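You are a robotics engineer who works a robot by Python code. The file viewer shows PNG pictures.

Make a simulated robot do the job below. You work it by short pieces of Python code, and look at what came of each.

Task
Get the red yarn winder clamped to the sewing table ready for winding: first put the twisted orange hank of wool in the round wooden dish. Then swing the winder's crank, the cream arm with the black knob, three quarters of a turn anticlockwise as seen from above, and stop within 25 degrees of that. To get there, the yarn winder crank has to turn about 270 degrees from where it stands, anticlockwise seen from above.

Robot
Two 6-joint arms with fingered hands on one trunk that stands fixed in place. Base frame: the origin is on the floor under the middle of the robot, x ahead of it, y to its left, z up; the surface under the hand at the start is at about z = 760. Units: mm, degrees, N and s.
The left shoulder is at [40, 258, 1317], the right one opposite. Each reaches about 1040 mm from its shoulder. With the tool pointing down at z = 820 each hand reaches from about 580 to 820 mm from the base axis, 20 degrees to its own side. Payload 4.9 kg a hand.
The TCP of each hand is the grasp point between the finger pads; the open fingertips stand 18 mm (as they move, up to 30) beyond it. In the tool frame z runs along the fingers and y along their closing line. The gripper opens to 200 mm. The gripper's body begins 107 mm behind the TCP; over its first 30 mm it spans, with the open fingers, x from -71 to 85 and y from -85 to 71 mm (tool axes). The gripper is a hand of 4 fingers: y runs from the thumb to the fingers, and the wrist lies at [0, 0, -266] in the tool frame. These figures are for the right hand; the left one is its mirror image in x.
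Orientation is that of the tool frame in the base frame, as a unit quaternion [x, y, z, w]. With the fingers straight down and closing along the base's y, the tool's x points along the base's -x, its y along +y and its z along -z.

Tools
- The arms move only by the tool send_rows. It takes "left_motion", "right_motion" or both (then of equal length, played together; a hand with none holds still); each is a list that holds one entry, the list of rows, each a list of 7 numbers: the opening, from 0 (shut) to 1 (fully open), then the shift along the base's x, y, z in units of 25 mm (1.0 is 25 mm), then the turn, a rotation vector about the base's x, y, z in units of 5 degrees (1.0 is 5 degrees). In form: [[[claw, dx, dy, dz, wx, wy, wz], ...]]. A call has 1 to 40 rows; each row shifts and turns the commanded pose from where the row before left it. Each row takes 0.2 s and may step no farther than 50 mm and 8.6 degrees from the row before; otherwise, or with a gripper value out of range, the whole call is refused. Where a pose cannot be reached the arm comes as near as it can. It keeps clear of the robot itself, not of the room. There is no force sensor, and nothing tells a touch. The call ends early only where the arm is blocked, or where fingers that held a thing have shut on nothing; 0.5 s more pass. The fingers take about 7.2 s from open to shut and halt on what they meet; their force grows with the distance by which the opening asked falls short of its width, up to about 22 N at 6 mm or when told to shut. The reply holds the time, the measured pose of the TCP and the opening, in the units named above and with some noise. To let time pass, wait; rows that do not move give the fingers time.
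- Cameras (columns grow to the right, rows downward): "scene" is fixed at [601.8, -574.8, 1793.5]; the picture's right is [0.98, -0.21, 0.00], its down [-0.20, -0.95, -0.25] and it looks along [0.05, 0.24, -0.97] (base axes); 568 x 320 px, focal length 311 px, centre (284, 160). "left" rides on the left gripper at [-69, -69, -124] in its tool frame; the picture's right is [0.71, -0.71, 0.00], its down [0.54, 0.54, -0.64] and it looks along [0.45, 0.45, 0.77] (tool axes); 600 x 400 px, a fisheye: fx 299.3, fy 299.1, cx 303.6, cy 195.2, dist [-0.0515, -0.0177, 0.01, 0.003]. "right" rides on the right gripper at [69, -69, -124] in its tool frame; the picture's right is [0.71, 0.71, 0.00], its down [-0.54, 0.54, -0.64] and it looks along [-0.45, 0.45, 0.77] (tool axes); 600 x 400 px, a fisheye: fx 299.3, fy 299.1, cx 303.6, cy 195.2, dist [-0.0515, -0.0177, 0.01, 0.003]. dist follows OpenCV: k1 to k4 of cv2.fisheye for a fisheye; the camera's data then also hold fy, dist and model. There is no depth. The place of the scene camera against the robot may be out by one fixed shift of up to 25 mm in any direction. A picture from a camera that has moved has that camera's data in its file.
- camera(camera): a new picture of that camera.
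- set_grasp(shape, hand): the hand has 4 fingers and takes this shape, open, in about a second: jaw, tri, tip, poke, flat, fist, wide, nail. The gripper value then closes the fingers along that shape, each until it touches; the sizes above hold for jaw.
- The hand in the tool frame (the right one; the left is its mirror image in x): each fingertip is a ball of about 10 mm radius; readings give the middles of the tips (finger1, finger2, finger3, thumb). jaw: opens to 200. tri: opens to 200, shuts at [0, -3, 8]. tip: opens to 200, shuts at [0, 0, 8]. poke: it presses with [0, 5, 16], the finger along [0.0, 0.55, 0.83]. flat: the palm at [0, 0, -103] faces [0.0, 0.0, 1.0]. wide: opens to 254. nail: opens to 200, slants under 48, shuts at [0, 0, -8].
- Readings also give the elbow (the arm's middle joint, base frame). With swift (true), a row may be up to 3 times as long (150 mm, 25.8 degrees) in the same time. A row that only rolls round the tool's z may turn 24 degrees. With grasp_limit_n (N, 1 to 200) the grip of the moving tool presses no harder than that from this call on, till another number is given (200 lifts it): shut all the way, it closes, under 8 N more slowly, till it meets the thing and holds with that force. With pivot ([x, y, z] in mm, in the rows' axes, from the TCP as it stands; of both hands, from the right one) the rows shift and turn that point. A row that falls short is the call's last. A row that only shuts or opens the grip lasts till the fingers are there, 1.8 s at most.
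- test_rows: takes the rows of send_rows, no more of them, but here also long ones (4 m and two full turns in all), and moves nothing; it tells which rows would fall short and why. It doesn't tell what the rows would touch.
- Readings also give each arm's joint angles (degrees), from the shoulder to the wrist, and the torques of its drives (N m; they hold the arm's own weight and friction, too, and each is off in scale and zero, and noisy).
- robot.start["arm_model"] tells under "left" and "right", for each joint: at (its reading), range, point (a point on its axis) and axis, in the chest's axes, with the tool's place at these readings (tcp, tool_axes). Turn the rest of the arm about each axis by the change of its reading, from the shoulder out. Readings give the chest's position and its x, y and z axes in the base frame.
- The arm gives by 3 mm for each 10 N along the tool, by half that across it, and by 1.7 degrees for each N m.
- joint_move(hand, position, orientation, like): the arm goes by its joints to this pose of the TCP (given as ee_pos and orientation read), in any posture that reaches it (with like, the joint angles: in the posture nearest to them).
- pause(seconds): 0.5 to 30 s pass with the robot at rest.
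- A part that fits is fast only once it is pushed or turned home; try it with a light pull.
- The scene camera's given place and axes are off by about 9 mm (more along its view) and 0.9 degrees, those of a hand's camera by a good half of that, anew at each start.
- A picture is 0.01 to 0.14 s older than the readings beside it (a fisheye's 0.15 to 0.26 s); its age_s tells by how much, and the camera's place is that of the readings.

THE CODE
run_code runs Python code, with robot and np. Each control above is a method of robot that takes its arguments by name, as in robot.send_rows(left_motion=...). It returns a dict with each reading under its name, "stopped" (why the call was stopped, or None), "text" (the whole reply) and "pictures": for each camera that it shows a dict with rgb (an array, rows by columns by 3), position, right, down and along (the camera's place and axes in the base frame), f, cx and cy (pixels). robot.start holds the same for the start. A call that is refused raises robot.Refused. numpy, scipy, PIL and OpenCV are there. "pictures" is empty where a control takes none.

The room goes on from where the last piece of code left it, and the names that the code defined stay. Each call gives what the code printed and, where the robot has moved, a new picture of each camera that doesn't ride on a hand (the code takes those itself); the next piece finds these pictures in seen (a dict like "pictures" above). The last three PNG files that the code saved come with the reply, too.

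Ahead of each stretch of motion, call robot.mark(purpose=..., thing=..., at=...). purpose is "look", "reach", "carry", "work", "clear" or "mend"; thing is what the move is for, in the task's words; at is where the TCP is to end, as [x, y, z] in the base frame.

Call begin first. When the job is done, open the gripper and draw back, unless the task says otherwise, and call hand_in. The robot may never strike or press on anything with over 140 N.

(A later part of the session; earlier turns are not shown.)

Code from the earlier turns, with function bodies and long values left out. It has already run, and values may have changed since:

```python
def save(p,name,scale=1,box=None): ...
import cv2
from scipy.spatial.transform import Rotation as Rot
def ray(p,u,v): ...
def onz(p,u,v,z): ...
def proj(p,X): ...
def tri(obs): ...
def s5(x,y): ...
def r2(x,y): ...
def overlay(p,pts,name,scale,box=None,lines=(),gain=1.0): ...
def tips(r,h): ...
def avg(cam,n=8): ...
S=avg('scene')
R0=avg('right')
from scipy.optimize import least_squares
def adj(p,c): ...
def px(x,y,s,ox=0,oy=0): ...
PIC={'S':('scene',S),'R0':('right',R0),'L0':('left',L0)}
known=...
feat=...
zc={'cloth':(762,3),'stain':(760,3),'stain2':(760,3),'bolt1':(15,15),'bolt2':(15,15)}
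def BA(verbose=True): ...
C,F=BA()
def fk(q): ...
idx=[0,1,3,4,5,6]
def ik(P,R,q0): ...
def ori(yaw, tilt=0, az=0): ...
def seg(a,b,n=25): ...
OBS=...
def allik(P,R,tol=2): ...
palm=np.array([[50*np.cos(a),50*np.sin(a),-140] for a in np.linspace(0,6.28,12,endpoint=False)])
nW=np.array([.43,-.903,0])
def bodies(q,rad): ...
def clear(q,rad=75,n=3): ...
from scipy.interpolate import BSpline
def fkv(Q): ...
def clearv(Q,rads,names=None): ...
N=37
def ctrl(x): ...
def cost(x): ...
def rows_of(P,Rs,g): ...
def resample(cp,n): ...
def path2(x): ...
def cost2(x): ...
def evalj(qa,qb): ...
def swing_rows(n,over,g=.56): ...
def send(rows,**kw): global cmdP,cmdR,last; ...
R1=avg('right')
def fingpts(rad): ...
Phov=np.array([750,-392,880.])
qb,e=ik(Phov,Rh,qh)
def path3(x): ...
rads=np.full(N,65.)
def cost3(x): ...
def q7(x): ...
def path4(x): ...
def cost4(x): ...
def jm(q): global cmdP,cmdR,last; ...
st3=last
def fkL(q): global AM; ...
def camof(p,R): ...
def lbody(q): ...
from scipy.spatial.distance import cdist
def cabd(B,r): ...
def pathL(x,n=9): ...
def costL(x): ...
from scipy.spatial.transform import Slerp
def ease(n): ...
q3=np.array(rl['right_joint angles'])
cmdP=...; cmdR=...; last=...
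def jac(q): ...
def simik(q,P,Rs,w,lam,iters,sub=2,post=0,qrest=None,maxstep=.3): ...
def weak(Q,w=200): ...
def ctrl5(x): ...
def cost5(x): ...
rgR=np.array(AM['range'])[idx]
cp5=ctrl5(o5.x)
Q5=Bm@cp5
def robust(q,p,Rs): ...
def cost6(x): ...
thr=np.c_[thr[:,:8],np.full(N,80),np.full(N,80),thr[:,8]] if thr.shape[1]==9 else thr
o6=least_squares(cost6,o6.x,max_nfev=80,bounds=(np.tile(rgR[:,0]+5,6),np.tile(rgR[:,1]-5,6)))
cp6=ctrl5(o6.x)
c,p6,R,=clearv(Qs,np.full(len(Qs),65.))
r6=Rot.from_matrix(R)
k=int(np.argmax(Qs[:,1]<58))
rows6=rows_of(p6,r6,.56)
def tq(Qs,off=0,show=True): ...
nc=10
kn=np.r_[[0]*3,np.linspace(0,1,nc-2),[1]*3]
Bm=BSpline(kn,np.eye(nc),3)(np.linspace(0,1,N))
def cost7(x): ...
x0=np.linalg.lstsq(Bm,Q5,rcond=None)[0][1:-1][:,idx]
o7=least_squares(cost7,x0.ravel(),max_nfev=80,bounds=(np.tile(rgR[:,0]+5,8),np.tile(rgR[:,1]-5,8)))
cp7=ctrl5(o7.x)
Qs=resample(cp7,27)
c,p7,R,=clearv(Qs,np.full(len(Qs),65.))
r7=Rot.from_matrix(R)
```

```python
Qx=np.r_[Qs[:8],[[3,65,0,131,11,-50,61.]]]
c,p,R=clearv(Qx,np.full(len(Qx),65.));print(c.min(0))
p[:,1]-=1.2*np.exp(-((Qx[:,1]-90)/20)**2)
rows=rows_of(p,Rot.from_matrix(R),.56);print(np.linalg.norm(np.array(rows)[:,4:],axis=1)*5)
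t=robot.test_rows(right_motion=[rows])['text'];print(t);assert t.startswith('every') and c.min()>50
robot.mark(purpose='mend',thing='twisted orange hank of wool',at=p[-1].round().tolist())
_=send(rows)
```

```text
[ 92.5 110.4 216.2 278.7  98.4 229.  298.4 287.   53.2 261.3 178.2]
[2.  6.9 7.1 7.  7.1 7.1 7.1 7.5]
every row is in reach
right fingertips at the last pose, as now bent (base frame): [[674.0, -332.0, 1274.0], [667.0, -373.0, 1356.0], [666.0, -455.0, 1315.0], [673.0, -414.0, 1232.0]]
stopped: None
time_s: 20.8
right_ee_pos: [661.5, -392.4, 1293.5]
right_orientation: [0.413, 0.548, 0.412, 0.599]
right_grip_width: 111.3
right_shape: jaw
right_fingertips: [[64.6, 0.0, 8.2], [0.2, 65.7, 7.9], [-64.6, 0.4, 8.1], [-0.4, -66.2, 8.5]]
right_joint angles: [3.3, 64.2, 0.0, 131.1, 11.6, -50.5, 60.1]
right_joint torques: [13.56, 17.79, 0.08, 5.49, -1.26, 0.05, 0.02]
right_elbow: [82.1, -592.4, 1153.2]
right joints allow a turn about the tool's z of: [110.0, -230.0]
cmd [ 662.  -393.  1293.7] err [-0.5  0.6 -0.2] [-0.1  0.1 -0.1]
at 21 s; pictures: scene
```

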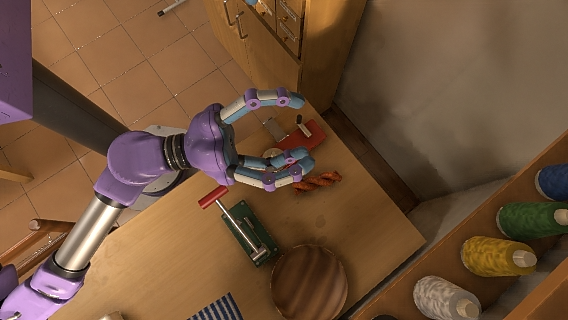

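```python
q3=Qx[-1].copy()
nc=6;kn=np.r_[[0]*3,np.linspace(0,1,nc-2),[1]*3];Bm=BSpline(kn,np.eye(nc),3)(np.linspace(0,1,N))
thr[:,8]=np.minimum(80,52+np.arange(N)*5)
def cost8(x):
    Q=Bm@ctrl5(x);c,p,R=clearv(Q,rads);r=Rot.from_matrix(R)
    dp=np.diff(p,axis=0);dr=np.degrees((r[1:]*r[:-1].inv()).as_rotvec());dq=np.diff(Q,axis=0)[:,idx]
    return np.r_[dp.ravel()/20,dr.ravel()/5,dq.ravel()/8,np.diff(dp,axis=0).ravel()/5,np.maximum(thr-c,0).ravel()/4,np.maximum(dq[:6,1]+3,0)]
x0=np.linalg.lstsq(Bm,Q5[np.linspace(12,36,N).round().astype(int)],rcond=None)[0][1:-1][:,idx]
o8=least_squares(cost8,x0.ravel(),max_nfev=60)
cp8=ctrl5(o8.x)
Qs=resample(cp8,17);c,p8,R,=clearv(Qs,np.full(len(Qs),65.));r8=Rot.from_matrix(R)
for i in range(len(Qs)): print(i,Qs[i].round(),p8[i].round(),(R[i][:,2]*10).round(),c[i].round()[[0,1,4,8,9,10]],round(np.degrees((r8[i]*r8[max(i-1,0)].inv()).magnitude()),1))
print([simik(q3,p8,r8,w,lam,it)[-1][1].round() for w in (100,300) for lam in (3,30,60) for it in (2,10)])
p8[0]=p[-1]
rows=rows_of(p8,r8,.56);print(robot.test_rows(right_motion=[rows])['text'])
```

```text
0 [  3.  65.   0. 131.  11. -50.  61.] [ 662. -393. 1294.] [10. -0.  1.] [113. 134. 116.  53. 261. 178.] 0.0
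1 [  4.  53.   0. 131.   8. -52.  53.] [ 661. -389. 1284.] [10. -1.  1.] [103. 124. 114.  37. 212. 189.] 3.4
2 [  5.  41.   0. 132.   5. -54.  46.] [ 661. -383. 1274.] [10. -1.  1.] [ 94. 117. 112.  86. 151. 199.] 3.5
3 [  6.  29.   0. 132.   3. -57.  38.] [ 662. -375. 1262.] [10. -2.  1.] [ 90. 115. 110. 159. 106. 212.] 3.7
4 [  8.  17.   0. 131.   1. -61.  29.] [ 664. -364. 1246.] [10. -3.  0.] [ 92. 115. 107. 237.  96. 229.] 4.3
5 [ 10.   5.   0. 130.   1. -68.  20.] [ 672. -345. 1220.] [10. -3. -1.] [ 95. 120. 109. 306. 126. 247.] 6.8
6 [ 13.   2.   0. 127.   5. -76.  15.] [ 686. -335. 1191.] [ 9. -3. -2.] [ 94. 122. 119. 320. 151. 255.] 8.2
7 [ 16.   5.   0. 124.  11. -82.  13.] [ 699. -340. 1162.] [ 9. -3. -3.] [ 86. 117. 127. 312. 160. 251.] 8.2
8 [ 18.   7.   0. 119.  16. -89.  12.] [ 712. -350. 1133.] [ 9. -3. -4.] [ 79. 114. 143. 303. 171. 241.] 8.2
9 [ 21.   8.   0. 114.  20. -95.  10.] [ 724. -357. 1104.] [ 8. -2. -5.] [ 75. 113. 151. 301. 188. 237.] 8.2
10 [  24.    8.    0.  108.   24. -100.    7.] [ 735. -360. 1074.] [ 7. -2. -6.] [ 77. 110. 141. 304. 207. 233.] 8.2
11 [  28.    7.    0.  102.   27. -105.    5.] [ 745. -360. 1044.] [ 7. -2. -7.] [ 85. 102. 135. 310. 226. 230.] 8.2
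12 [  31.    7.    0.   95.   29. -109.    2.] [ 752. -360. 1015.] [ 6. -2. -8.] [ 84.  96. 136. 317. 241. 232.] 8.2
13 [  34.    6.    0.   88.   30. -113.   -0.] [ 757. -363.  987.] [ 5. -2. -8.] [ 77.  89. 144. 323. 256. 237.] 8.2
14 [  38.    6.    0.   80.   31. -117.   -2.] [ 759. -368.  959.] [ 4. -2. -9.] [ 71.  80. 160. 329. 271. 245.] 8.2
15 [  42.    6.    0.   70.   32. -119.   -5.] [ 758. -376.  933.] [ 3. -2. -9.] [ 64.  73. 183. 335. 287. 251.] 8.2
16 [  46.    6.    0.   60.   33. -120.   -8.] [ 756. -385.  906.] [  1.  -2. -10.] [ 52.  66. 212. 342. 305. 247.] 8.2
17 [  51.    7.    0.   48.   33. -120.  -13.] [ 750. -392.  880.] [  0.  -2. -10.] [ 42.  61. 236. 349. 320. 246.] 7.8
[np.float64(7.0), np.float64(7.0), np.float64(7.0), np.float64(7.0), np.float64(7.0), np.float64(7.0), np.float64(7.0), np.float64(7.0), np.float64(7.0), np.float64(7.0), np.float64(7.0), np.float64(7.0)]
every row is in reach
right fingertips at the last pose, as now bent (base frame): [[703.0, -350.0, 862.0], [795.0, -347.0, 863.0], [797.0, -437.0, 882.0], [705.0, -440.0, 881.0]]
at 21 s; pictures: scene
```

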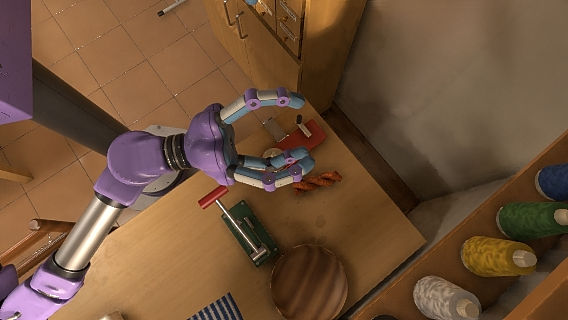

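```python
cp8=np.array([q3,[14,54,0,131,28,-72,52],[24,22,0,128,42,-108,25],[28,7,0,108,38,-120,8],[42,6,0,75,35,-122,-4],qb])
Qs=resample(cp8,18);c,p8,R,=clearv(Qs,np.full(len(Qs),65.));r8=Rot.from_matrix(R)
for i in range(len(Qs)): print(i,Qs[i].round(),p8[i].round(),(R[i][:,2]*10).round(),c[i].round()[[0,1,4,8,9,10]],round(np.degrees((r8[i]*r8[max(i-1,0)].inv()).magnitude()),1))
ends=[simik(q3,p8,r8,w,lam,it)[-1][1] for w in (100,300) for lam in (3,30,60) for it in (2,10)];print(np.array(ends))
p8[0]=p[-1]
rows=rows_of(p8,r8,.56);t=robot.test_rows(right_motion=[rows])['text'];print(t)
assert t.startswith('every') and c.min()>40 and max(ends)<10 and np.linalg.norm(np.array(rows)[:,4:],axis=1).max()<1.71
robot.mark(purpose='reach',thing='twisted orange hank of wool',at=Phov.tolist())
send(rows)
R4=avg('right');S4=avg('scene');st4=last
overlay(adj(R4,C['right']),list(tips(last,'right'))+[[754,-404,785],[677,-405,785],[836,-400,785],F['knobtop'],F['spindle']],'r.png',3,gain=1.5)
overlay(adj(S4,C['scene']),list(tips(last,'right'))+[F['h1'],F['h2']],'s.png',3,gain=1.5)
L4=avg('left');overlay(adj(L4,C['left']),[F['h1'],F['h2']],'l.png',3,gain=1.4)
```

```text
0 [  3.  65.   0. 131.  11. -50.  61.] [ 662. -393. 1294.] [10. -0.  1.] [113. 134. 116.  53. 261. 178.] 0.0
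1 [  7.  60.   0. 131.  18. -59.  57.] [ 664. -413. 1300.] [10. -1.  0.] [122. 144. 132.  40. 247. 163.] 6.0
2 [ 11.  54.   0. 131.  24. -69.  52.] [ 665. -425. 1295.] [10. -2. -0.] [124. 148. 131.  42. 232. 155.] 5.5
3 [ 15.  47.   0. 130.  29. -78.  46.] [ 667. -429. 1280.] [10. -2. -1.] [122. 146. 127.  65. 215. 158.] 5.7
4 [ 18.  40.   0. 129.  33. -87.  40.] [ 670. -424. 1259.] [ 9. -3. -2.] [116. 142. 121. 103. 199. 169.] 6.2
5 [ 20.  33.   0. 127.  36. -95.  34.] [ 674. -413. 1235.] [ 9. -3. -3.] [107. 136. 117. 145. 191. 180.] 6.3
6 [  22.   27.    0.  125.   38. -101.   29.] [ 679. -400. 1210.] [ 9. -2. -4.] [ 94. 128. 116. 184. 190. 192.] 6.3
7 [  24.   22.    0.  123.   39. -106.   24.] [ 685. -387. 1184.] [ 8. -2. -5.] [ 86. 117. 118. 218. 195. 203.] 6.3
8 [  25.   18.    0.  120.   39. -111.   20.] [ 692. -376. 1157.] [ 8. -2. -6.] [ 84. 110. 123. 248. 203. 211.] 6.3
9 [  27.   14.    0.  116.   39. -114.   16.] [ 701. -368. 1129.] [ 7. -2. -6.] [ 84. 105. 125. 272. 214. 219.] 6.1
10 [  28.   12.    0.  111.   39. -116.   12.] [ 711. -363. 1101.] [ 7. -2. -7.] [ 83. 101. 115. 291. 225. 226.] 5.9
11 [  30.   10.    0.  105.   38. -118.    9.] [ 723. -361. 1073.] [ 6. -2. -8.] [ 82.  96. 109. 302. 234. 230.] 5.9
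12 [  32.    8.    0.   99.   37. -119.    6.] [ 734. -361. 1045.] [ 6. -2. -8.] [ 80.  89. 110. 311. 245. 228.] 6.1
13 [  35.    7.    0.   91.   37. -120.    3.] [ 746. -363. 1017.] [ 5. -2. -9.] [ 76.  83. 118. 319. 258. 228.] 6.3
14 [  38.    7.    0.   83.   36. -121.   -1.] [ 755. -367.  990.] [ 4. -2. -9.] [ 70.  76. 134. 326. 272. 231.] 6.3
15 [  42.    7.    0.   75.   35. -121.   -4.] [ 761. -372.  962.] [ 3. -2. -9.] [ 63.  71. 157. 333. 285. 239.] 6.3
16 [  45.    6.    0.   66.   34. -121.   -7.] [ 763. -378.  935.] [  2.  -2. -10.] [ 55.  67. 185. 338. 299. 241.] 6.3
17 [  48.    7.    0.   57.   34. -120.  -10.] [ 759. -385.  907.] [  1.  -2. -10.] [ 48.  63. 215. 344. 312. 241.] 6.3
18 [  51.    7.    0.   48.   33. -120.  -13.] [ 750. -392.  880.] [  0.  -2. -10.] [ 42.  61. 236. 349. 320. 246.] 6.3
[6.8 6.8 6.9 6.8 7.  6.8 6.8 6.8 6.8 6.8 6.9 6.8]
every row is in reach
right fingertips at the last pose, as now bent (base frame): [[703.0, -350.0, 862.0], [795.0, -347.0, 863.0], [797.0, -437.0, 882.0], [705.0, -440.0, 881.0]]
stopped: None
time_s: 24.9
right_ee_pos: [749.0, -392.9, 880.7]
right_orientation: [0.367, 0.924, -0.097, 0.045]
right_grip_width: 111.3
right_shape: jaw
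right_fingertips: [[64.6, 0.0, 8.2], [0.2, 65.7, 7.9], [-64.6, 0.4, 8.1], [-0.4, -66.2, 8.5]]
right_joint angles: [51.1, 6.8, 0.0, 47.7, 33.0, -119.9, -12.2]
right_joint torques: [29.92, 4.08, -0.39, 13.04, -0.64, -0.37, 0.11]
right_elbow: [348.7, -300.7, 1109.8]
right joints allow a turn about the tool's z of: [180.0, -160.0]
cmd [ 749.9 -391.7  880.2] err [-0.9 -1.2  0.5] [-0.3  0.3 -0.1]
at 25 s; pictures: scene, r.png, s.png, l.png
```

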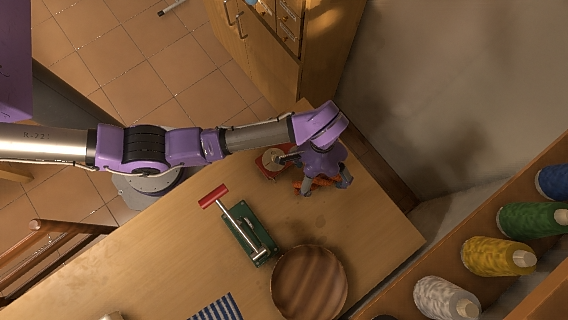

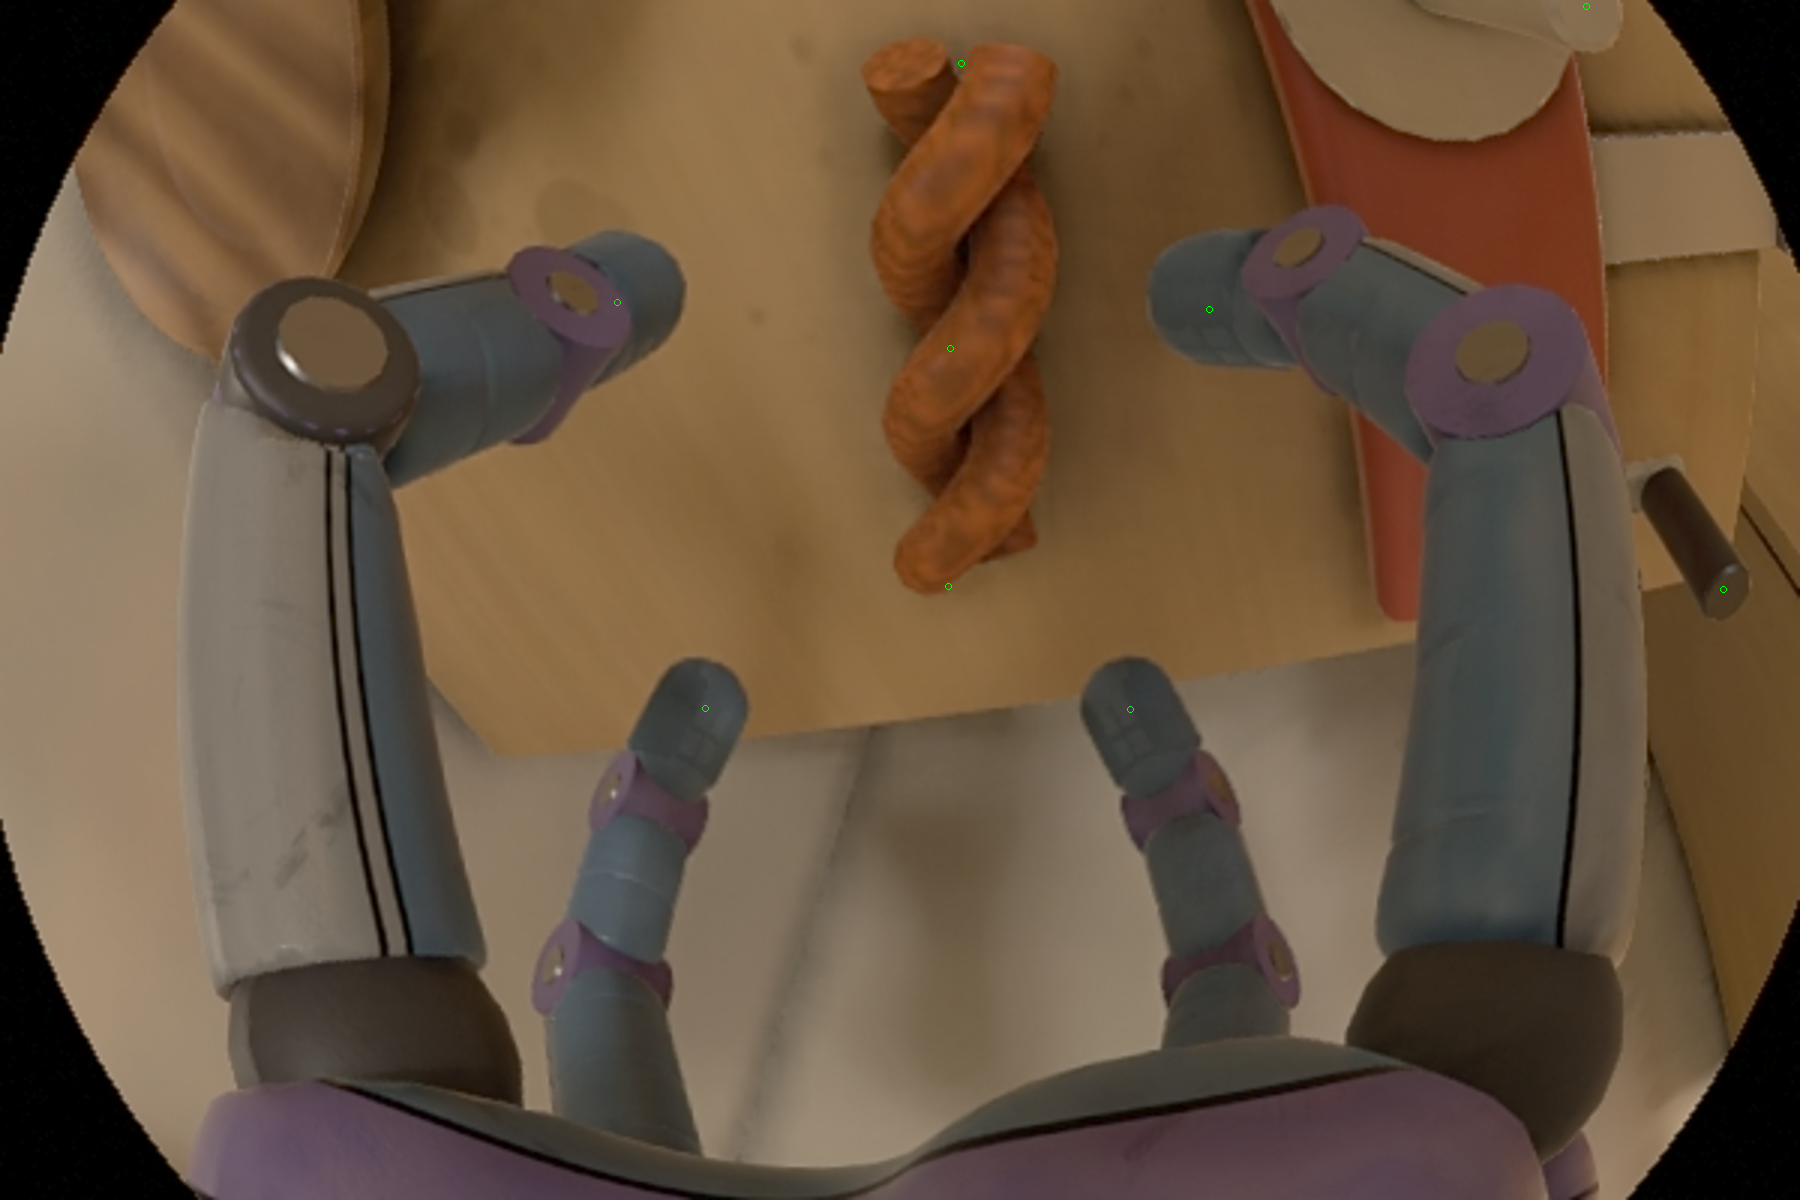

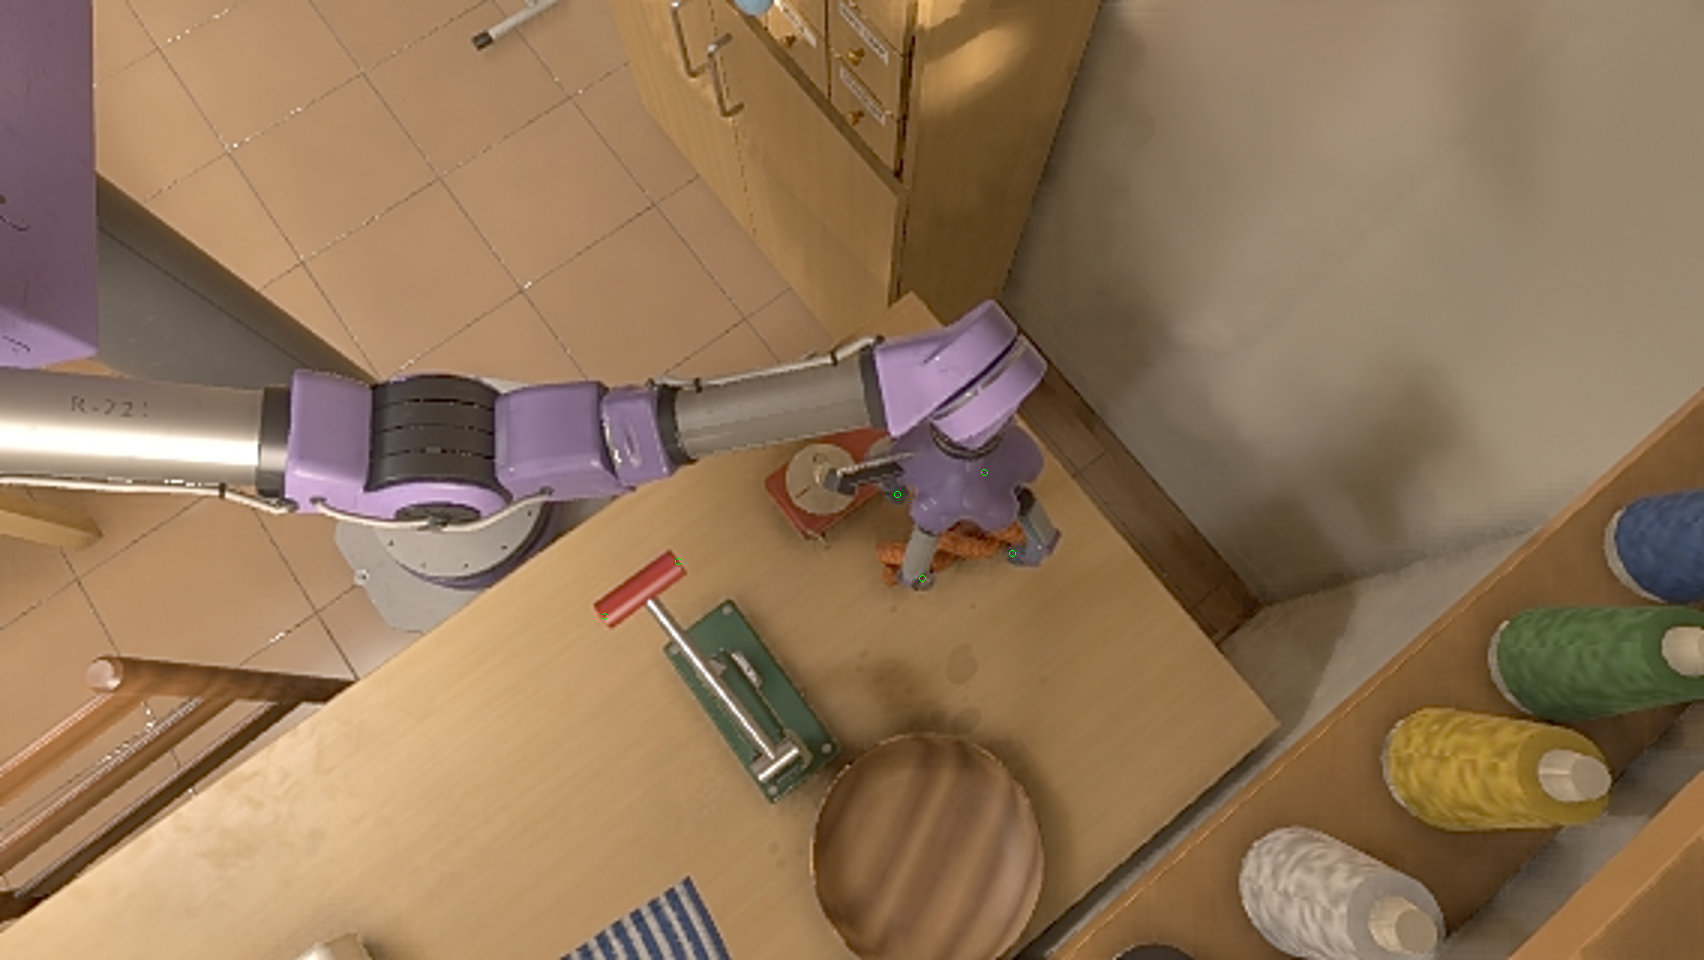

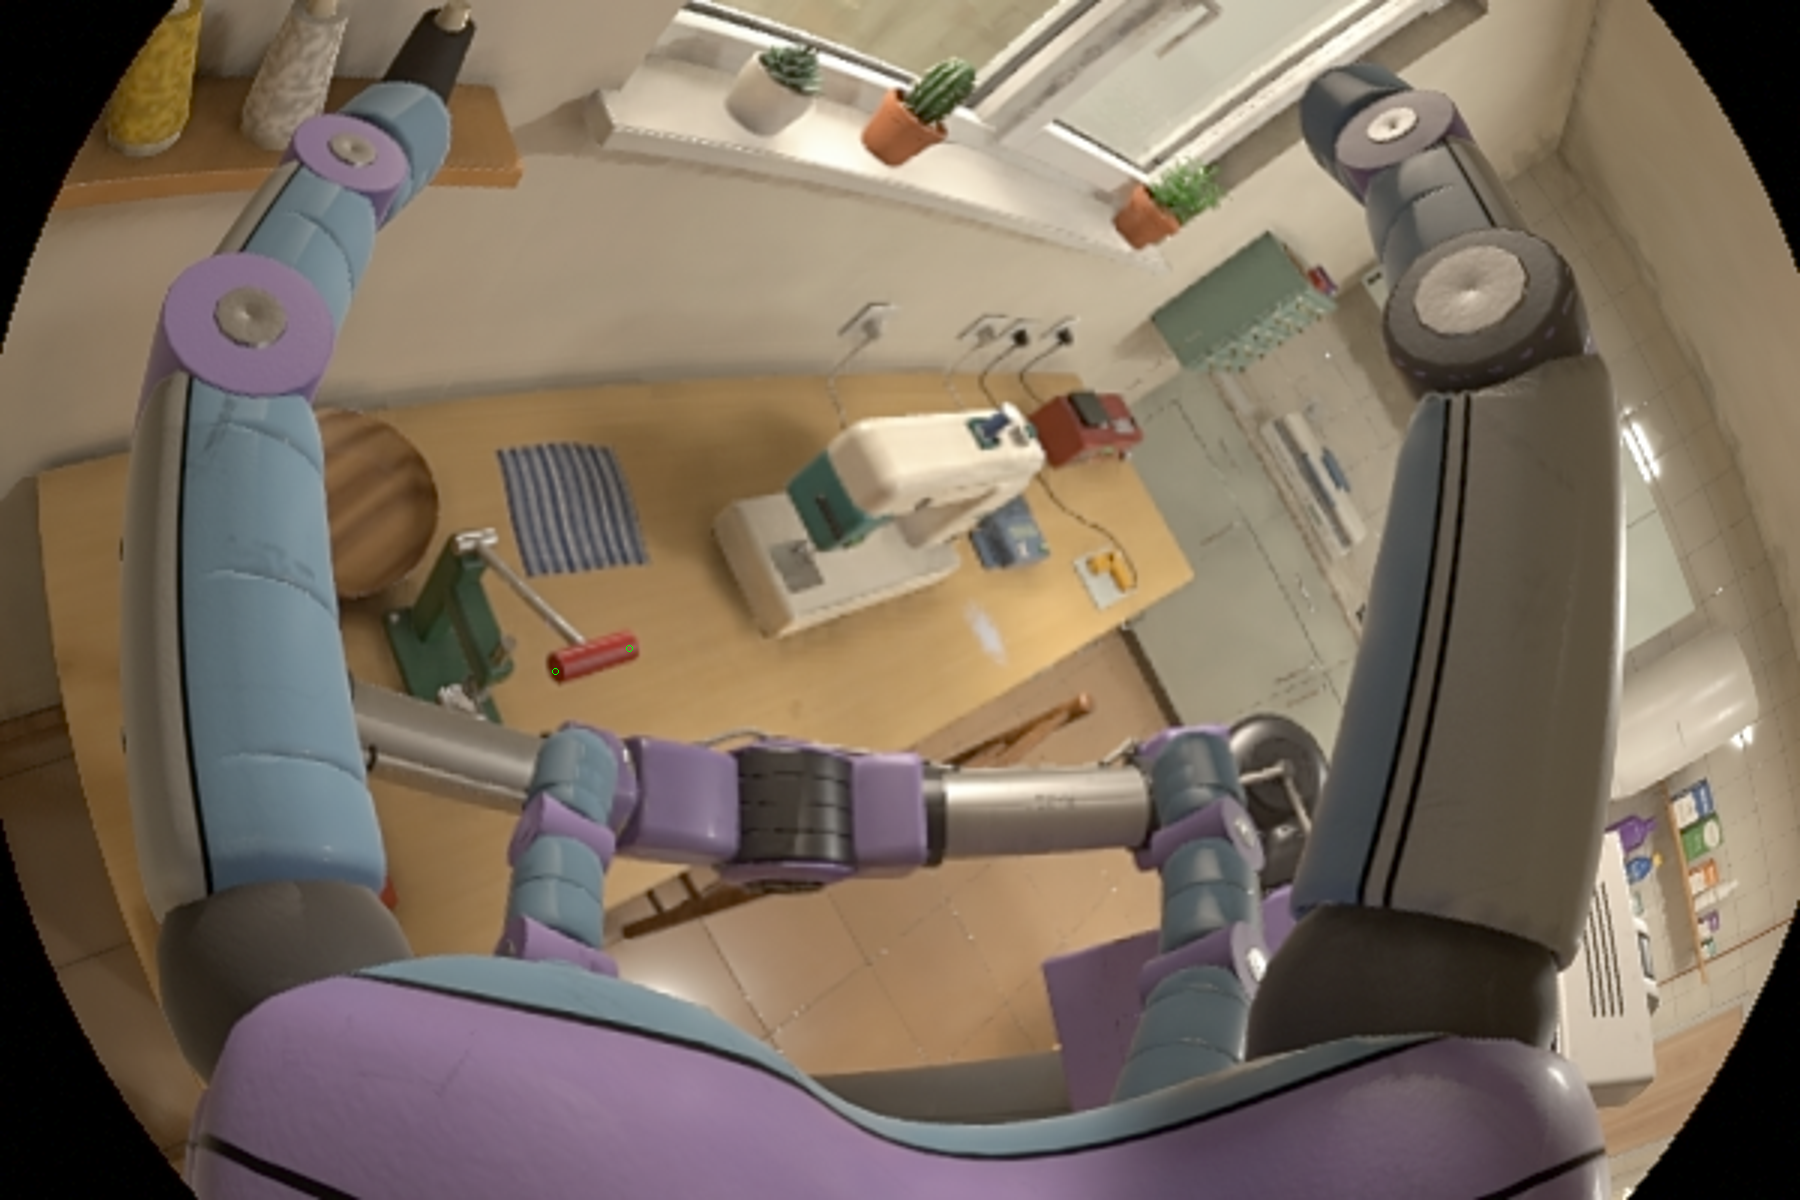

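```python
PIC.update({'R1':('right',R1),'R4':('right',R4),'L4':('left',L4)})
t4=tips(st4,'right');t3=tips(st3,'right')
known+=[('R4',t4[3],px(620,296,3),2),('R4',t4[0],px(1213,297,3),2),('R4',t4[2],px(700,704,3),1.5),('R4',t4[1],px(1128,703,3),1.5),
 ('S',t3[1],px(872,335,3),1),('S',t3[0],px(798,407,3),1),('S',t3[3],px(831,536,3),1),('S',t3[2],px(916,476,3),1)]
feat['knobtop'].append(('R4',px(1726,591,3),.5))
feat['spindle']+=[('R1',px(1602,229,3),.7),('R4',px(1588,10,3),2)]
feat['stain']+=[('R1',px(568,82,3),1.5)]
feat['spot']=[('R1',px(758,132,3),.7),('R4',px(749,313,3),.7),('S',px(975,607,3),.6)]
feat['tcorner']=[('R4',px(495,757,3),1),('S',px(1279,722,3),.6),('L4',px(38,473,3),1)]
feat['h2'].append(('L4',px(556,668,3),.7));feat['h1'].append(('L4',px(631,645,3),1))
feat['pivot'].append(('L4',px(459,543,3),1))
feat['cloth']=[('S',px(495,1172,10,180,175),.6),('L4',px(530,577,3),1)]
zc.update({'spot':(760,4),'tcorner':(760,4),'stain':(760,4),'stain2':(760,4)})
C,F=BA()
Sa=adj(S,C['scene']);Ra=adj(R0,C['right']);Ra1=adj(R1,C['right']);Ra4=adj(R4,C['right']);La4=adj(L4,C['left'])
def mask(p,box):
    a=p['rgb'].astype(float);m=((a[...,0]/(a[...,1]+1)>1.95)&(a[...,0]>25)).astype(np.uint8)
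    z=np.zeros_like(m);z[box[1]:box[3],box[0]:box[2]]=1;m*=z
    m=cv2.morphologyEx(m,cv2.MORPH_CLOSE,np.ones((3,3),np.uint8))
    c=max(cv2.findContours(m,cv2.RETR_EXTERNAL,cv2.CHAIN_APPROX_NONE)[0],key=len)[:,0].astype(float)
    return c[c[:,1]>1]
cs=[(Ra4,mask(R4,(270,0,370,210))),(Ra1,mask(R1,(280,0,385,120))),(Sa,mask(S,(288,168,350,200)))]
def helix(x):
    cx,cy,cz,yaw,L,rh,rs,k,ph=x;s=np.linspace(-L/2,L/2,70);a=np.radians(yaw)
    u=np.array([np.cos(a),np.sin(a),0]);v=np.array([-np.sin(a),np.cos(a),0])
    return np.concatenate([np.array([cx,cy,cz])+s[:,None]*u+rh*(np.cos(k/100*s+ph+o)[:,None]*v+np.sin(k/100*s+ph+o)[:,None]*[0,0,1]) for o in (0,np.pi)])
def hres(x):
    H=helix(x);out=[]
    for p,c in cs:
        uv=np.array([proj(p,h) for h in H]);rr=x[6]*p['f']/np.linalg.norm(H-p['position'],axis=1)
        out.append((cdist(c[::2],uv)-rr).min(1)+.5)
    return np.concatenate(out)
fits=[least_squares(hres,[754,-402,780,2,145,10,10,k,ph],loss='soft_l1',max_nfev=30) for k in (5.5,-5.5) for ph in (0,1,2)]
b=min(fits,key=lambda o:o.cost);print(b.x,b.cost,np.std(b.fun));hx=b.x
H=helix(hx);overlay(Ra4,[],'r.png',5,(220,0,420,220),lines=[H[:70],H[70:]],gain=1.5)
```

```text
{'scene': array([-1.6, -7.8, 16.4,  0.4,  0.4,  0.3]), 'right': array([-2.5,  0.5,  3.2, -0.5,  0.3, -0.2]), 'left': array([ 8.1,  5.1,  3.4, -0.3, -0. ,  0.1])}
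28.231868273523666 [-0.1 -0.6  1.1  0.5  0.6  0.5 -0.8  0.2  0.8 -1.2  0.8 -0.4  2.7  1.7
  0.9 -0.6 -0.   0.1  0.1 -0.8  0.  -1.  -1.4 -2.  -1.5 -0.6 -0.2  0.2
 -0.2 -0.2  1.3 -0.1 -0.3 -0.6 -0.2  0.4 -1.1 -2.1 -1.  -1.7 -0.   1.7
  0.6  0.1 -0.4 -1.1  0.7 -0.2 -0.6  0.2 -0.7  1.2  0.8  0.1  0.4  0.6
  0.1  1.4  0.6  0.7  0.6 -0.5 -1.  -0.5  0.2  0.3  0.2 -0.  -0.5  0.7
 -0.6  0.5  0.8 -0.1 -0.1  0.4 -0.1 -0.  -0.3  0.3 -0.2 -0.2 -0.2  0.
  0.3  0.3  0.2 -0.   0.2 -0.3 -0.4  0.2  0.1 -0.2  1.6 -0.   1.1 -0.8
  0.1  0.2 -0.4 -0.2 -0.1 -0.1 -0.1  0.   0.9  0.6  0.6 -0.1 -0.3 -0.
 -0.1  0.  -0.3  0.1  0.1  0.2 -0.7 -0.2 -0.4 -0.4  0.3  0.2  0.1  0.2
  0.5  0.2  0.2  0.3  0.1  0.2 -0.   0.2  0.  -0.4  0.2 -0.4 -0.1  0.6
  0.4 -0.9 -0.6 -0.1  0.3  0.1 -0.  -0.1 -0.  -0.  -0.8  0.1  0.8  0.2
 -1.9  0.2  0.4  1.   0.7 -0.4  1.2  0.2 -0.1  0.1 -0.  -0.  -0.1 -0.1
 -0. ]
screw [ 503.5 -417.5  779.4]
stain [ 735.9 -525.2  759.8]
stain2 [ 503.7 -663.1  761.2]
redo [ 599.6 -317.2  796.4]
redi [ 618.4 -306.5  793.2]
knobtop [ 740.8 -192.7  848.2]
spindle [ 633.9 -298.8  865.6]
armend [ 765.7 -249.1  805.3]
h1 [ 440.8 -444.2 1070.3]
h2 [ 502.6 -414.9 1071. ]
cab [809.1  47.6 756.5]
clamp1 [ 623.4 -157.6  764.7]
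clamp2 [ 658.7 -141.4  765.2]
bolt1 [ 20.3 252.   15.3]
bolt2 [222.5 101.2  23.9]
pivot [ 553.4 -569.3  959.9]
ram [ 498.8 -488.5  947.4]
spot [ 761.7 -468.8  761.7]
tcorner [1048.6 -658.7  760.3]
cloth [ 413.9 -670.5  761.9]
[ 754.1 -400.8  778.4    4.1  139.4   12.5   11.5    6.     1.3] 116.06284785872315 0.8703415395486529
at 25 s; pictures: r.png
```

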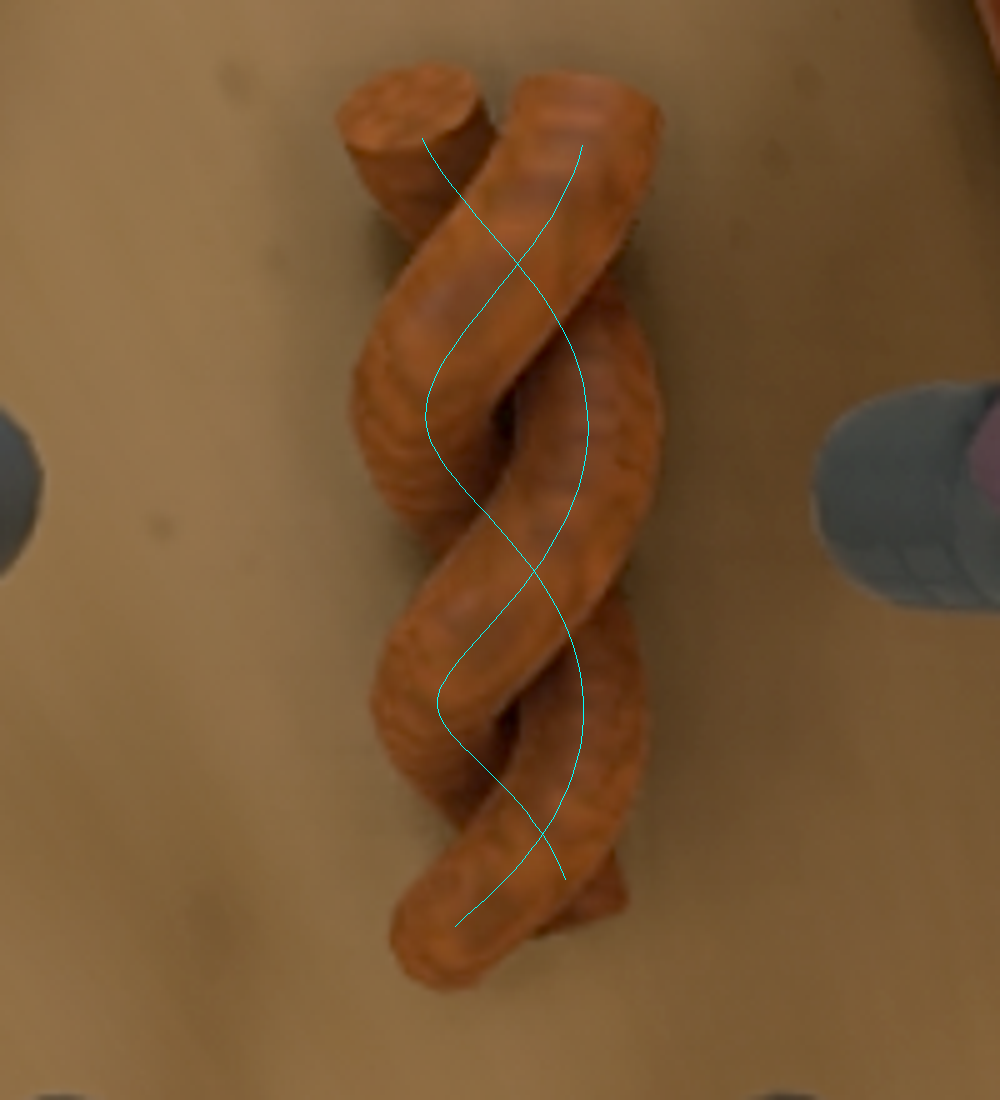

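```python
def line(P1,R1_,n,P0=None,R0_=None):
    P0=cmdP if P0 is None else P0;R0_=cmdR if R0_ is None else R0_
    u=ease(n);return P0+(np.array(P1)-P0)*u[:,None],Slerp([0,1],Rot.concatenate([R0_,R1_]))(np.clip(u,0,1))
def check(P,Rs,rad=60,show=True):
    q=np.array(last['right_joint angles']);Qc=[];es=[]
    for p,R in zip(P,Rs):
        q,e=ik(p,R,q);Qc.append(q);es.append(e)
    c=clearv(np.array(Qc),np.broadcast_to(rad,(len(Qc),)).astype(float))[0]
    if show:
        for p,q,e,cc in zip(P,Qc,es,c): print(p.round(),q.round(),round(e,1),cc.round()[[0,1,2,3,4,8,10]])
    return np.array(Qc),c
Rg=ori(49,9.5,-82);Pg=np.array([754,-401,781])-Rg.apply([0,0,8])
P,Rs=line(Pg,Rg,6);Qc,c=check(P,Rs)
rows=rows_of(P,Rs,.5)+[[0,0,0,0,0,0,0]]
t=robot.test_rows(right_motion=[rows])['text'];print(t);assert t.startswith('every') and c.min()>20
robot.mark(purpose='reach',thing='twisted orange hank of wool',at=Pg.round().tolist())
send(rows,grasp_limit_n=14)
R5=avg('right',3);overlay(adj(R5,C['right']),[],'r.png',2,gain=1.5)
```

```text
[ 750. -392.  880.] [  51.    7.    0.   48.   33. -120.  -12.] 0.0 [ 43.  61. 159.  43. 235. 349. 246.]
[ 750. -392.  875.] [  51.    7.    0.   47.   33. -119.  -13.] 0.0 [ 42.  60. 159.  41. 240. 349. 248.]
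[ 751. -394.  859.] [  51.    7.    0.   45.   31. -115.  -15.] 0.0 [ 39.  57. 158.  36. 252. 348. 255.]
[ 752. -396.  835.] [  51.    7.    0.   41.   29. -110.  -18.] 0.0 [ 36.  54. 158.  36. 271. 348. 260.]
[ 753. -398.  810.] [  52.    8.    0.   36.   27. -104.  -22.] 0.0 [ 33.  51. 157.  38. 290. 349. 262.]
[ 754. -399.  795.] [  53.    8.    0.   31.   26. -100.  -24.] 0.0 [ 31.  49. 157.  39. 301. 350. 265.]
[ 754. -400.  789.] [ 54.   8.   0.  30.  25. -98. -25.] 0.0 [ 30.  49. 156.  39. 305. 351. 266.]
every row is in reach
right fingertips at the last pose, as now bent (base frame): [[705.0, -359.0, 773.0], [797.0, -353.0, 774.0], [803.0, -443.0, 789.0], [711.0, -450.0, 788.0]]
stopped: None
time_s: 28.5
right_ee_pos: [752.1, -398.8, 789.4]
right_orientation: [0.35, 0.933, -0.075, 0.039]
right_grip_width: 65.4
right_shape: jaw
right_fingertips: [[38.0, 1.8, 6.3], [0.1, 39.1, 5.5], [-36.1, -1.8, 4.9], [0.4, -35.8, 6.0]]
right_joint angles: [53.9, 7.6, 0.0, 29.7, 24.9, -98.2, -24.2]
right_joint torques: [31.3, 4.46, -1.1, 12.81, -0.51, -0.29, 0.06]
right_elbow: [359.5, -307.5, 1127.1]
right joints allow a turn about the tool's z of: [190.0, -140.0]
cmd [ 753.8 -399.7  788.9] err [-1.7  0.9  0.5] [-0.2  0.1 -0.1]
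at 29 s; pictures: scene, r.png
```

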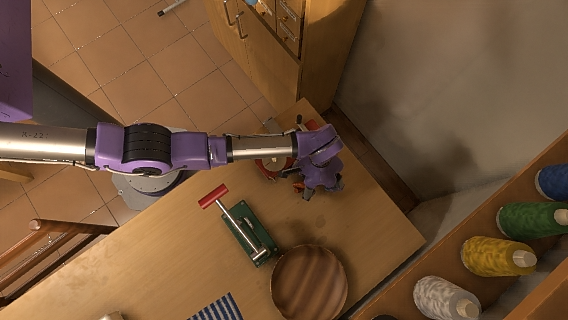

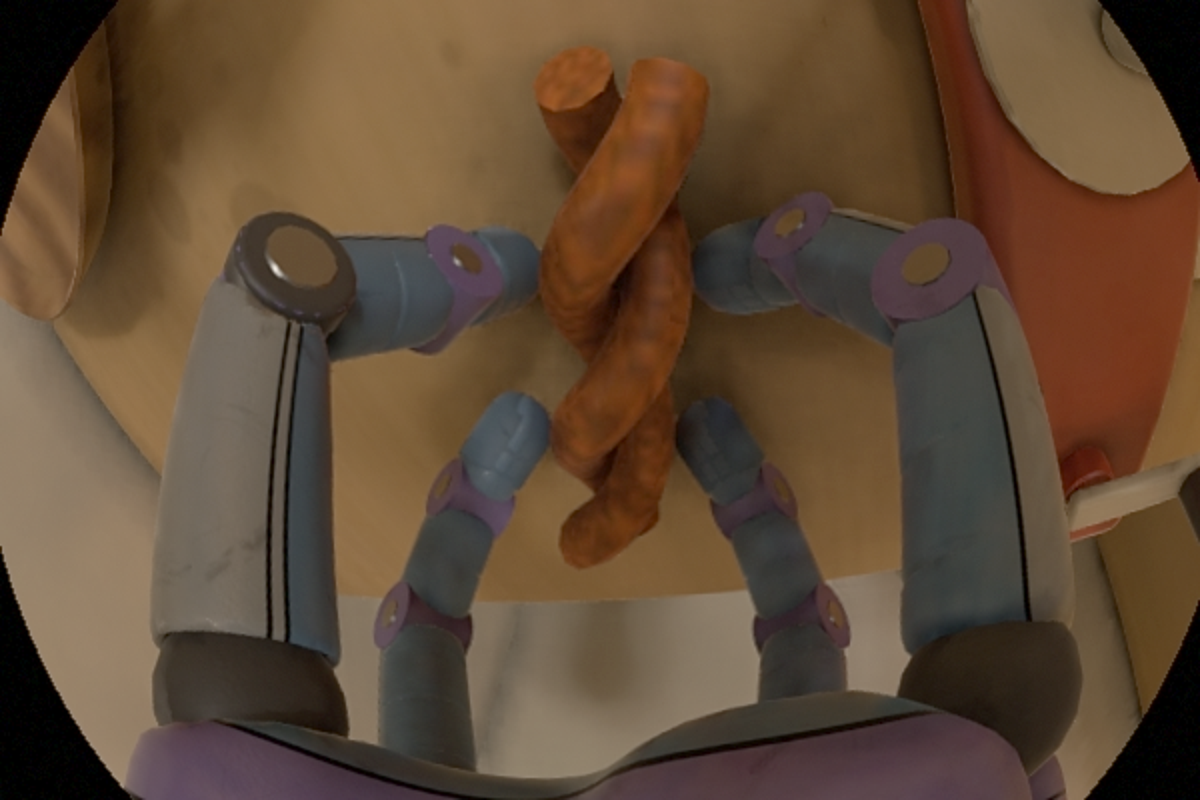

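```python
Ra5=adj(R5,C['right'])
rim=[(Sa,px(*xy,5,180,90)) for xy in ((645,774),(452,970),(838,970),(513,828),(767,822),(480,1095),(800,1110))]
rim+=[(Ra,px(*xy,3)) for xy in ((540,237),(590,588),(660,285),(450,250),(440,535))]
rim+=[(Ra1,px(*xy,3)) for xy in ((290,60),(295,160),(230,262),(100,302))]
rim+=[(Ra4,px(*xy,3)) for xy in ((360,60),(357,180),(110,270),(180,345))]
rim+=[(La4,px(*xy,3)) for xy in ((437,505),(400,428))]
o=least_squares(lambda x:[np.linalg.norm(onz(p,*uv,x[2])[:2]-x[:2])-x[3] for p,uv in rim],[657,-700,790,115]);print(o.x,o.fun);dish=o.x
print([np.linalg.norm(onz(Ra4,*px(*xy,3),768)[:2]-dish[:2]).round() for xy in ((175,165),(260,255),(155,90))])
qg=np.array(last['right_joint angles'])
for tilt,az in ((9.5,-82),(10,-60),(10,-40),(11,-20),(12,-5)):
    for yaw in (49,20):
        q,e=ik(np.array([dish[0]+6,dish[1]+2,798]),ori(yaw,tilt,az),qg);print(tilt,az,yaw,q,round(e,1),clear(q,55))
```

```text
[ 653.5 -698.7  795.3  114.7] [ 0.   0.2 -0.7 -0.1 -0.   2.9 -0.1 -1.7 -1.   0.9 -1.3 -4.1 -1.2 -0.4
 -0.5 -0.1  1.9  2.8  3.6  0.7 -4.3  2.6]
[np.float64(60.0), np.float64(79.0), np.float64(64.0)]
9.5 -82 49 [ 59.3  31.    0.   13.4  32.2 -84.3 -53.4] 0.0 [(26, 'elb', 'handle'), (39, 'fing', 'col'), (39, 'palm', 'col')]
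9.5 -82 20 [ 59.3  31.    0.   13.3  32.2 -84.3 -24.4] 0.0 [(16, 'cam', 'col'), (26, 'elb', 'handle'), (39, 'palm', 'col')]
10 -60 49 [ 48.6  32.9   0.   29.8  42.2 -89.7 -49.8] 0.0 [(33, 'elb', 'handle'), (33, 'palm', 'col'), (37, 'wrist', 'col')]
10 -60 20 [ 48.6  32.9   0.   29.8  42.2 -89.7 -20.8] 0.0 [(15, 'cam', 'col'), (33, 'elb', 'handle'), (33, 'palm', 'col')]
10 -40 49 [ 45.9  34.4   0.   33.   47.5 -89.4 -50.7] 0.0 [(33, 'palm', 'col'), (37, 'wrist', 'col'), (38, 'fing', 'col')]
10 -40 20 [ 45.9  34.4   0.   33.   47.5 -89.4 -21.7] 0.0 [(17, 'cam', 'col'), (33, 'palm', 'col'), (37, 'wrist', 'col')]
11 -20 49 [ 44.   35.9   0.   34.7  52.7 -88.5 -52.3] 0.0 [(33, 'palm', 'col'), (39, 'fing', 'col'), (40, 'wrist', 'col')]
11 -20 20 [ 44.   35.9   0.   34.7  52.7 -88.5 -23.3] 0.0 [(22, 'cam', 'col'), (33, 'palm', 'col'), (40, 'wrist', 'col')]
12 -5 49 [ 44.2  36.8   0.   33.4  56.5 -87.7 -54.5] 0.0 [(36, 'palm', 'col'), (39, 'fing', 'col'), (46, 'wrist', 'col')]
12 -5 20 [ 44.2  36.8   0.   33.4  56.5 -87.7 -25.5] 0.0 [(27, 'cam', 'col'), (36, 'palm', 'col'), (46, 'wrist', 'col')]
at 29 s; pictures: none, as the robot has not moved
```

```python
import inspect
def clearv(Q,rads):
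    p,R,pts,ax=fkv(Q)
    sg=lambda a,b,n: np.linspace(a,b,n).transpose(1,0,2)
    T=lambda X: p[:,None]+np.einsum('nij,nkj->nki',R,np.broadcast_to(X,(len(Q),)+X.shape[-2:]))
    fp=fingpts(0)[None]+(fingpts(100)-fingpts(0))[None]*rads[:,None,None]/100
    Bs=[(sg(pts[:,1],pts[:,3],6),55),(sg(pts[:,3],pts[:,4],6),50),(sg(pts[:,4],pts[:,5],12),34),(sg(pts[:,5]-ax[:,4]*80,pts[:,5],3),58),(T(np.array([[0,0,-190.]])),45),(T(palm),38),(T(np.array([[69,-69,-130.]])),24),(T(fp),12)]
    B=np.concatenate([b for b,r in Bs],1);rb=np.concatenate([[r]*b.shape[1] for b,r in Bs])
    out=[]
    for on,(O,ro) in OBS.items():
        if len(O)==25:O=O[::2]
        out.append((cdist(B.reshape(-1,3),O).min(1).reshape(B.shape[:2])-rb-ro).min(1))
    s=B@nW;f,z=940,1165
    out.append((np.hypot(np.maximum(f-s,0),np.maximum(z-B[...,2],0))+np.minimum(np.maximum(f-s,z-B[...,2]),0)-rb).min(1))
    return np.array(out).T,p,R
Rd=Rot.from_euler('z',32,degrees=True)*Rg;Pd=np.array([657,-698,798.5])
qg,_=ik(cmdP,cmdR,qg);qd,e=ik(Pd,Rd,qg);print(qd,e)
nc=7;kn=np.r_[[0]*3,np.linspace(0,1,nc-2),[1]*3];Bm=BSpline(kn,np.eye(nc),3)(np.linspace(0,1,N))
def plan(qa,qb_,x0,rad,extra):
    ra=np.full(N,float(rad));ca=clearv(np.array([qa,qb_]),ra[:2])[0]
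    i=np.arange(N)[:,None];th=np.minimum([45,45,40,35,60,60,60,60,60,60,45],np.minimum(ca[0]+i*2,ca[1]+(N-1-i)*2))
    def ct(x):
        c=np.zeros((nc,7));c[0]=qa;c[-1]=qb_;c[1:-1,idx]=x.reshape(-1,6);return c
    def f(x):
        Q=Bm@ct(x);c,p,R=clearv(Q,ra);r=Rot.from_matrix(R)
        dp=np.diff(p,axis=0);dr=np.degrees((r[1:]*r[:-1].inv()).as_rotvec());dq=np.diff(Q,axis=0)[:,idx]
        return np.r_[dp.ravel()/12,dr.ravel()/1.5,dq.ravel()/8,np.diff(dp,axis=0).ravel()/4,np.maximum(th-c,0).ravel()/2,np.maximum(27-Q[:,3],0),extra(p,dp)]
    return ct(least_squares(f,x0.ravel(),max_nfev=60).x)
def ex(p,dp):
    d=np.linalg.norm(p[:,:2]-Pd[:2],axis=1);d0=np.linalg.norm(p[:,:2]-Pg[:2],axis=1)
    return np.r_[np.maximum(np.minimum(850,np.minimum(Pd[2]+d*2.5,Pg[2]+d0*3))-p[:,2],0)/2]
x0=np.linspace(qg,qd,nc)[1:-1][:,idx];x0[:,0]+=[6,14,18,14,6];x0[:,4]-=[10,22,25,20,10];x0[:,1]=[8,11,21,31,33]
cp9=plan(qg,qd,x0,40,ex)
def resample2(cp,n):
    u=np.linspace(0,1,1000);Qf=BSpline(kn,cp,3)(u);p,R,_,_=fkv(Qf);r=Rot.from_matrix(R)
    d=np.max([np.linalg.norm(np.diff(p,axis=0),axis=1)/36,np.degrees((r[1:]*r[:-1].inv()).magnitude())/7.5],0)
    s=np.r_[0,np.cumsum(d)]
    return BSpline(kn,cp,3)(np.interp(ease(n)*s[-1],s,u))
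Qs=resample2(cp9,20);c,p9,R=clearv(Qs,np.full(len(Qs),40.));r9=Rot.from_matrix(R)
for i in range(len(Qs)): print(i,Qs[i].round(),p9[i].round(),(R[i][:,2]*10).round(1),c[i].round()[[0,1,2,3,10]],round(np.degrees((r9[i]*r9[max(i-1,0)].inv()).magnitude()),1))
rows9=rows_of(p9,r9,0);print(robot.test_rows(right_motion=[rows9])['text'])
```

```text
[ 47.1  33.9   0.   31.6  45.4 -90.1 -82.2] 8.396145313037632e-13
0 [ 54.   8.   0.  30.  25. -98. -25.] [ 754. -400.  789.] [ 0.2 -1.6 -9.9] [ 30.  49. 162.  45. 260.] 0.0
1 [ 55.   8.   0.  29.  25. -99. -25.] [ 755. -400.  795.] [ 0.2 -1.7 -9.9] [ 31.  50. 164.  47. 257.] 0.8
2 [  56.    8.    0.   29.   25. -101.  -26.] [ 759. -401.  811.] [ 0.1 -1.7 -9.8] [ 32.  54. 167.  50. 250.] 2.0
3 [  59.    8.    0.   28.   26. -104.  -28.] [ 765. -407.  836.] [-0.  -1.8 -9.8] [ 35.  59. 171.  58. 238.] 2.8
4 [  61.    8.    0.   27.   27. -106.  -30.] [ 770. -418.  865.] [-0.1 -1.9 -9.8] [ 38.  64. 167.  74. 219.] 2.8
5 [  63.   10.    0.   27.   28. -109.  -33.] [ 774. -433.  891.] [-0.1 -1.9 -9.8] [ 42.  67. 163.  98. 191.] 2.4
6 [  65.   11.    0.   27.   30. -111.  -36.] [ 776. -453.  915.] [-0.1 -1.9 -9.8] [ 45.  70. 158. 126. 163.] 2.3
7 [  66.   14.    0.   27.   32. -113.  -39.] [ 772. -479.  932.] [-0.1 -1.7 -9.8] [ 47.  69. 150. 155. 135.] 2.3
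8 [  67.   16.    0.   27.   35. -114.  -43.] [ 763. -507.  939.] [-0.2 -1.5 -9.9] [ 46.  65. 136. 181. 111.] 2.2
9 [  66.   19.    0.   26.   37. -114.  -47.] [ 750. -535.  937.] [-0.2 -1.3 -9.9] [ 45.  60. 120. 204.  93.] 1.9
10 [  66.   22.    0.   27.   40. -114.  -50.] [ 737. -563.  934.] [-0.3 -1.2 -9.9] [ 45.  56.  95. 223.  80.] 1.4
11 [  64.   24.    0.   29.   42. -114.  -53.] [ 726. -592.  935.] [-0.2 -1.1 -9.9] [ 45.  57.  75. 238.  61.] 1.4
12 [  62.   27.    0.   33.   43. -114.  -56.] [ 719. -621.  942.] [ 0.1 -1.3 -9.9] [ 43.  60.  65. 259.  46.] 2.6
13 [  57.   30.    0.   40.   45. -113.  -60.] [ 712. -650.  948.] [ 0.7 -1.7 -9.8] [ 39.  63.  64. 278.  37.] 4.7
14 [  50.   33.    0.   48.   48. -109.  -65.] [ 701. -671.  930.] [ 1.4 -2.  -9.7] [ 36.  67.  66. 283.  39.] 5.9
15 [  45.   34.    0.   51.   50. -104.  -69.] [ 691. -679.  902.] [ 1.8 -2.  -9.6] [ 41.  74.  55. 280.  40.] 3.1
16 [  43.   35.    0.   49.   50. -100.  -73.] [ 682. -687.  874.] [ 1.8 -1.9 -9.7] [ 46.  61.  39. 281.  40.] 1.3
17 [ 43.  35.   0.  44.  49. -96. -77.] [ 674. -694.  845.] [ 1.6 -1.7 -9.7] [ 48.  56.  34. 286.  45.] 1.5
18 [ 45.  34.   0.  38.  47. -93. -80.] [ 665. -698.  820.] [ 1.4 -1.5 -9.8] [ 46.  57.  34. 289.  55.] 2.0
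19 [ 46.  34.   0.  33.  46. -91. -82.] [ 659. -698.  804.] [ 1.1 -1.3 -9.8] [ 43.  59.  34. 289.  64.] 1.5
20 [ 47.  34.   0.  32.  45. -90. -82.] [ 657. -698.  798.] [ 1.1 -1.3 -9.9] [ 42.  57.  33. 288.  67.] 0.6
every row is in reach
right fingertips at the last pose, as now bent (base frame): [[621.0, -692.0, 788.0], [664.0, -660.0, 788.0], [693.0, -705.0, 798.0], [652.0, -734.0, 796.0]]
at 29 s; pictures: scene
```

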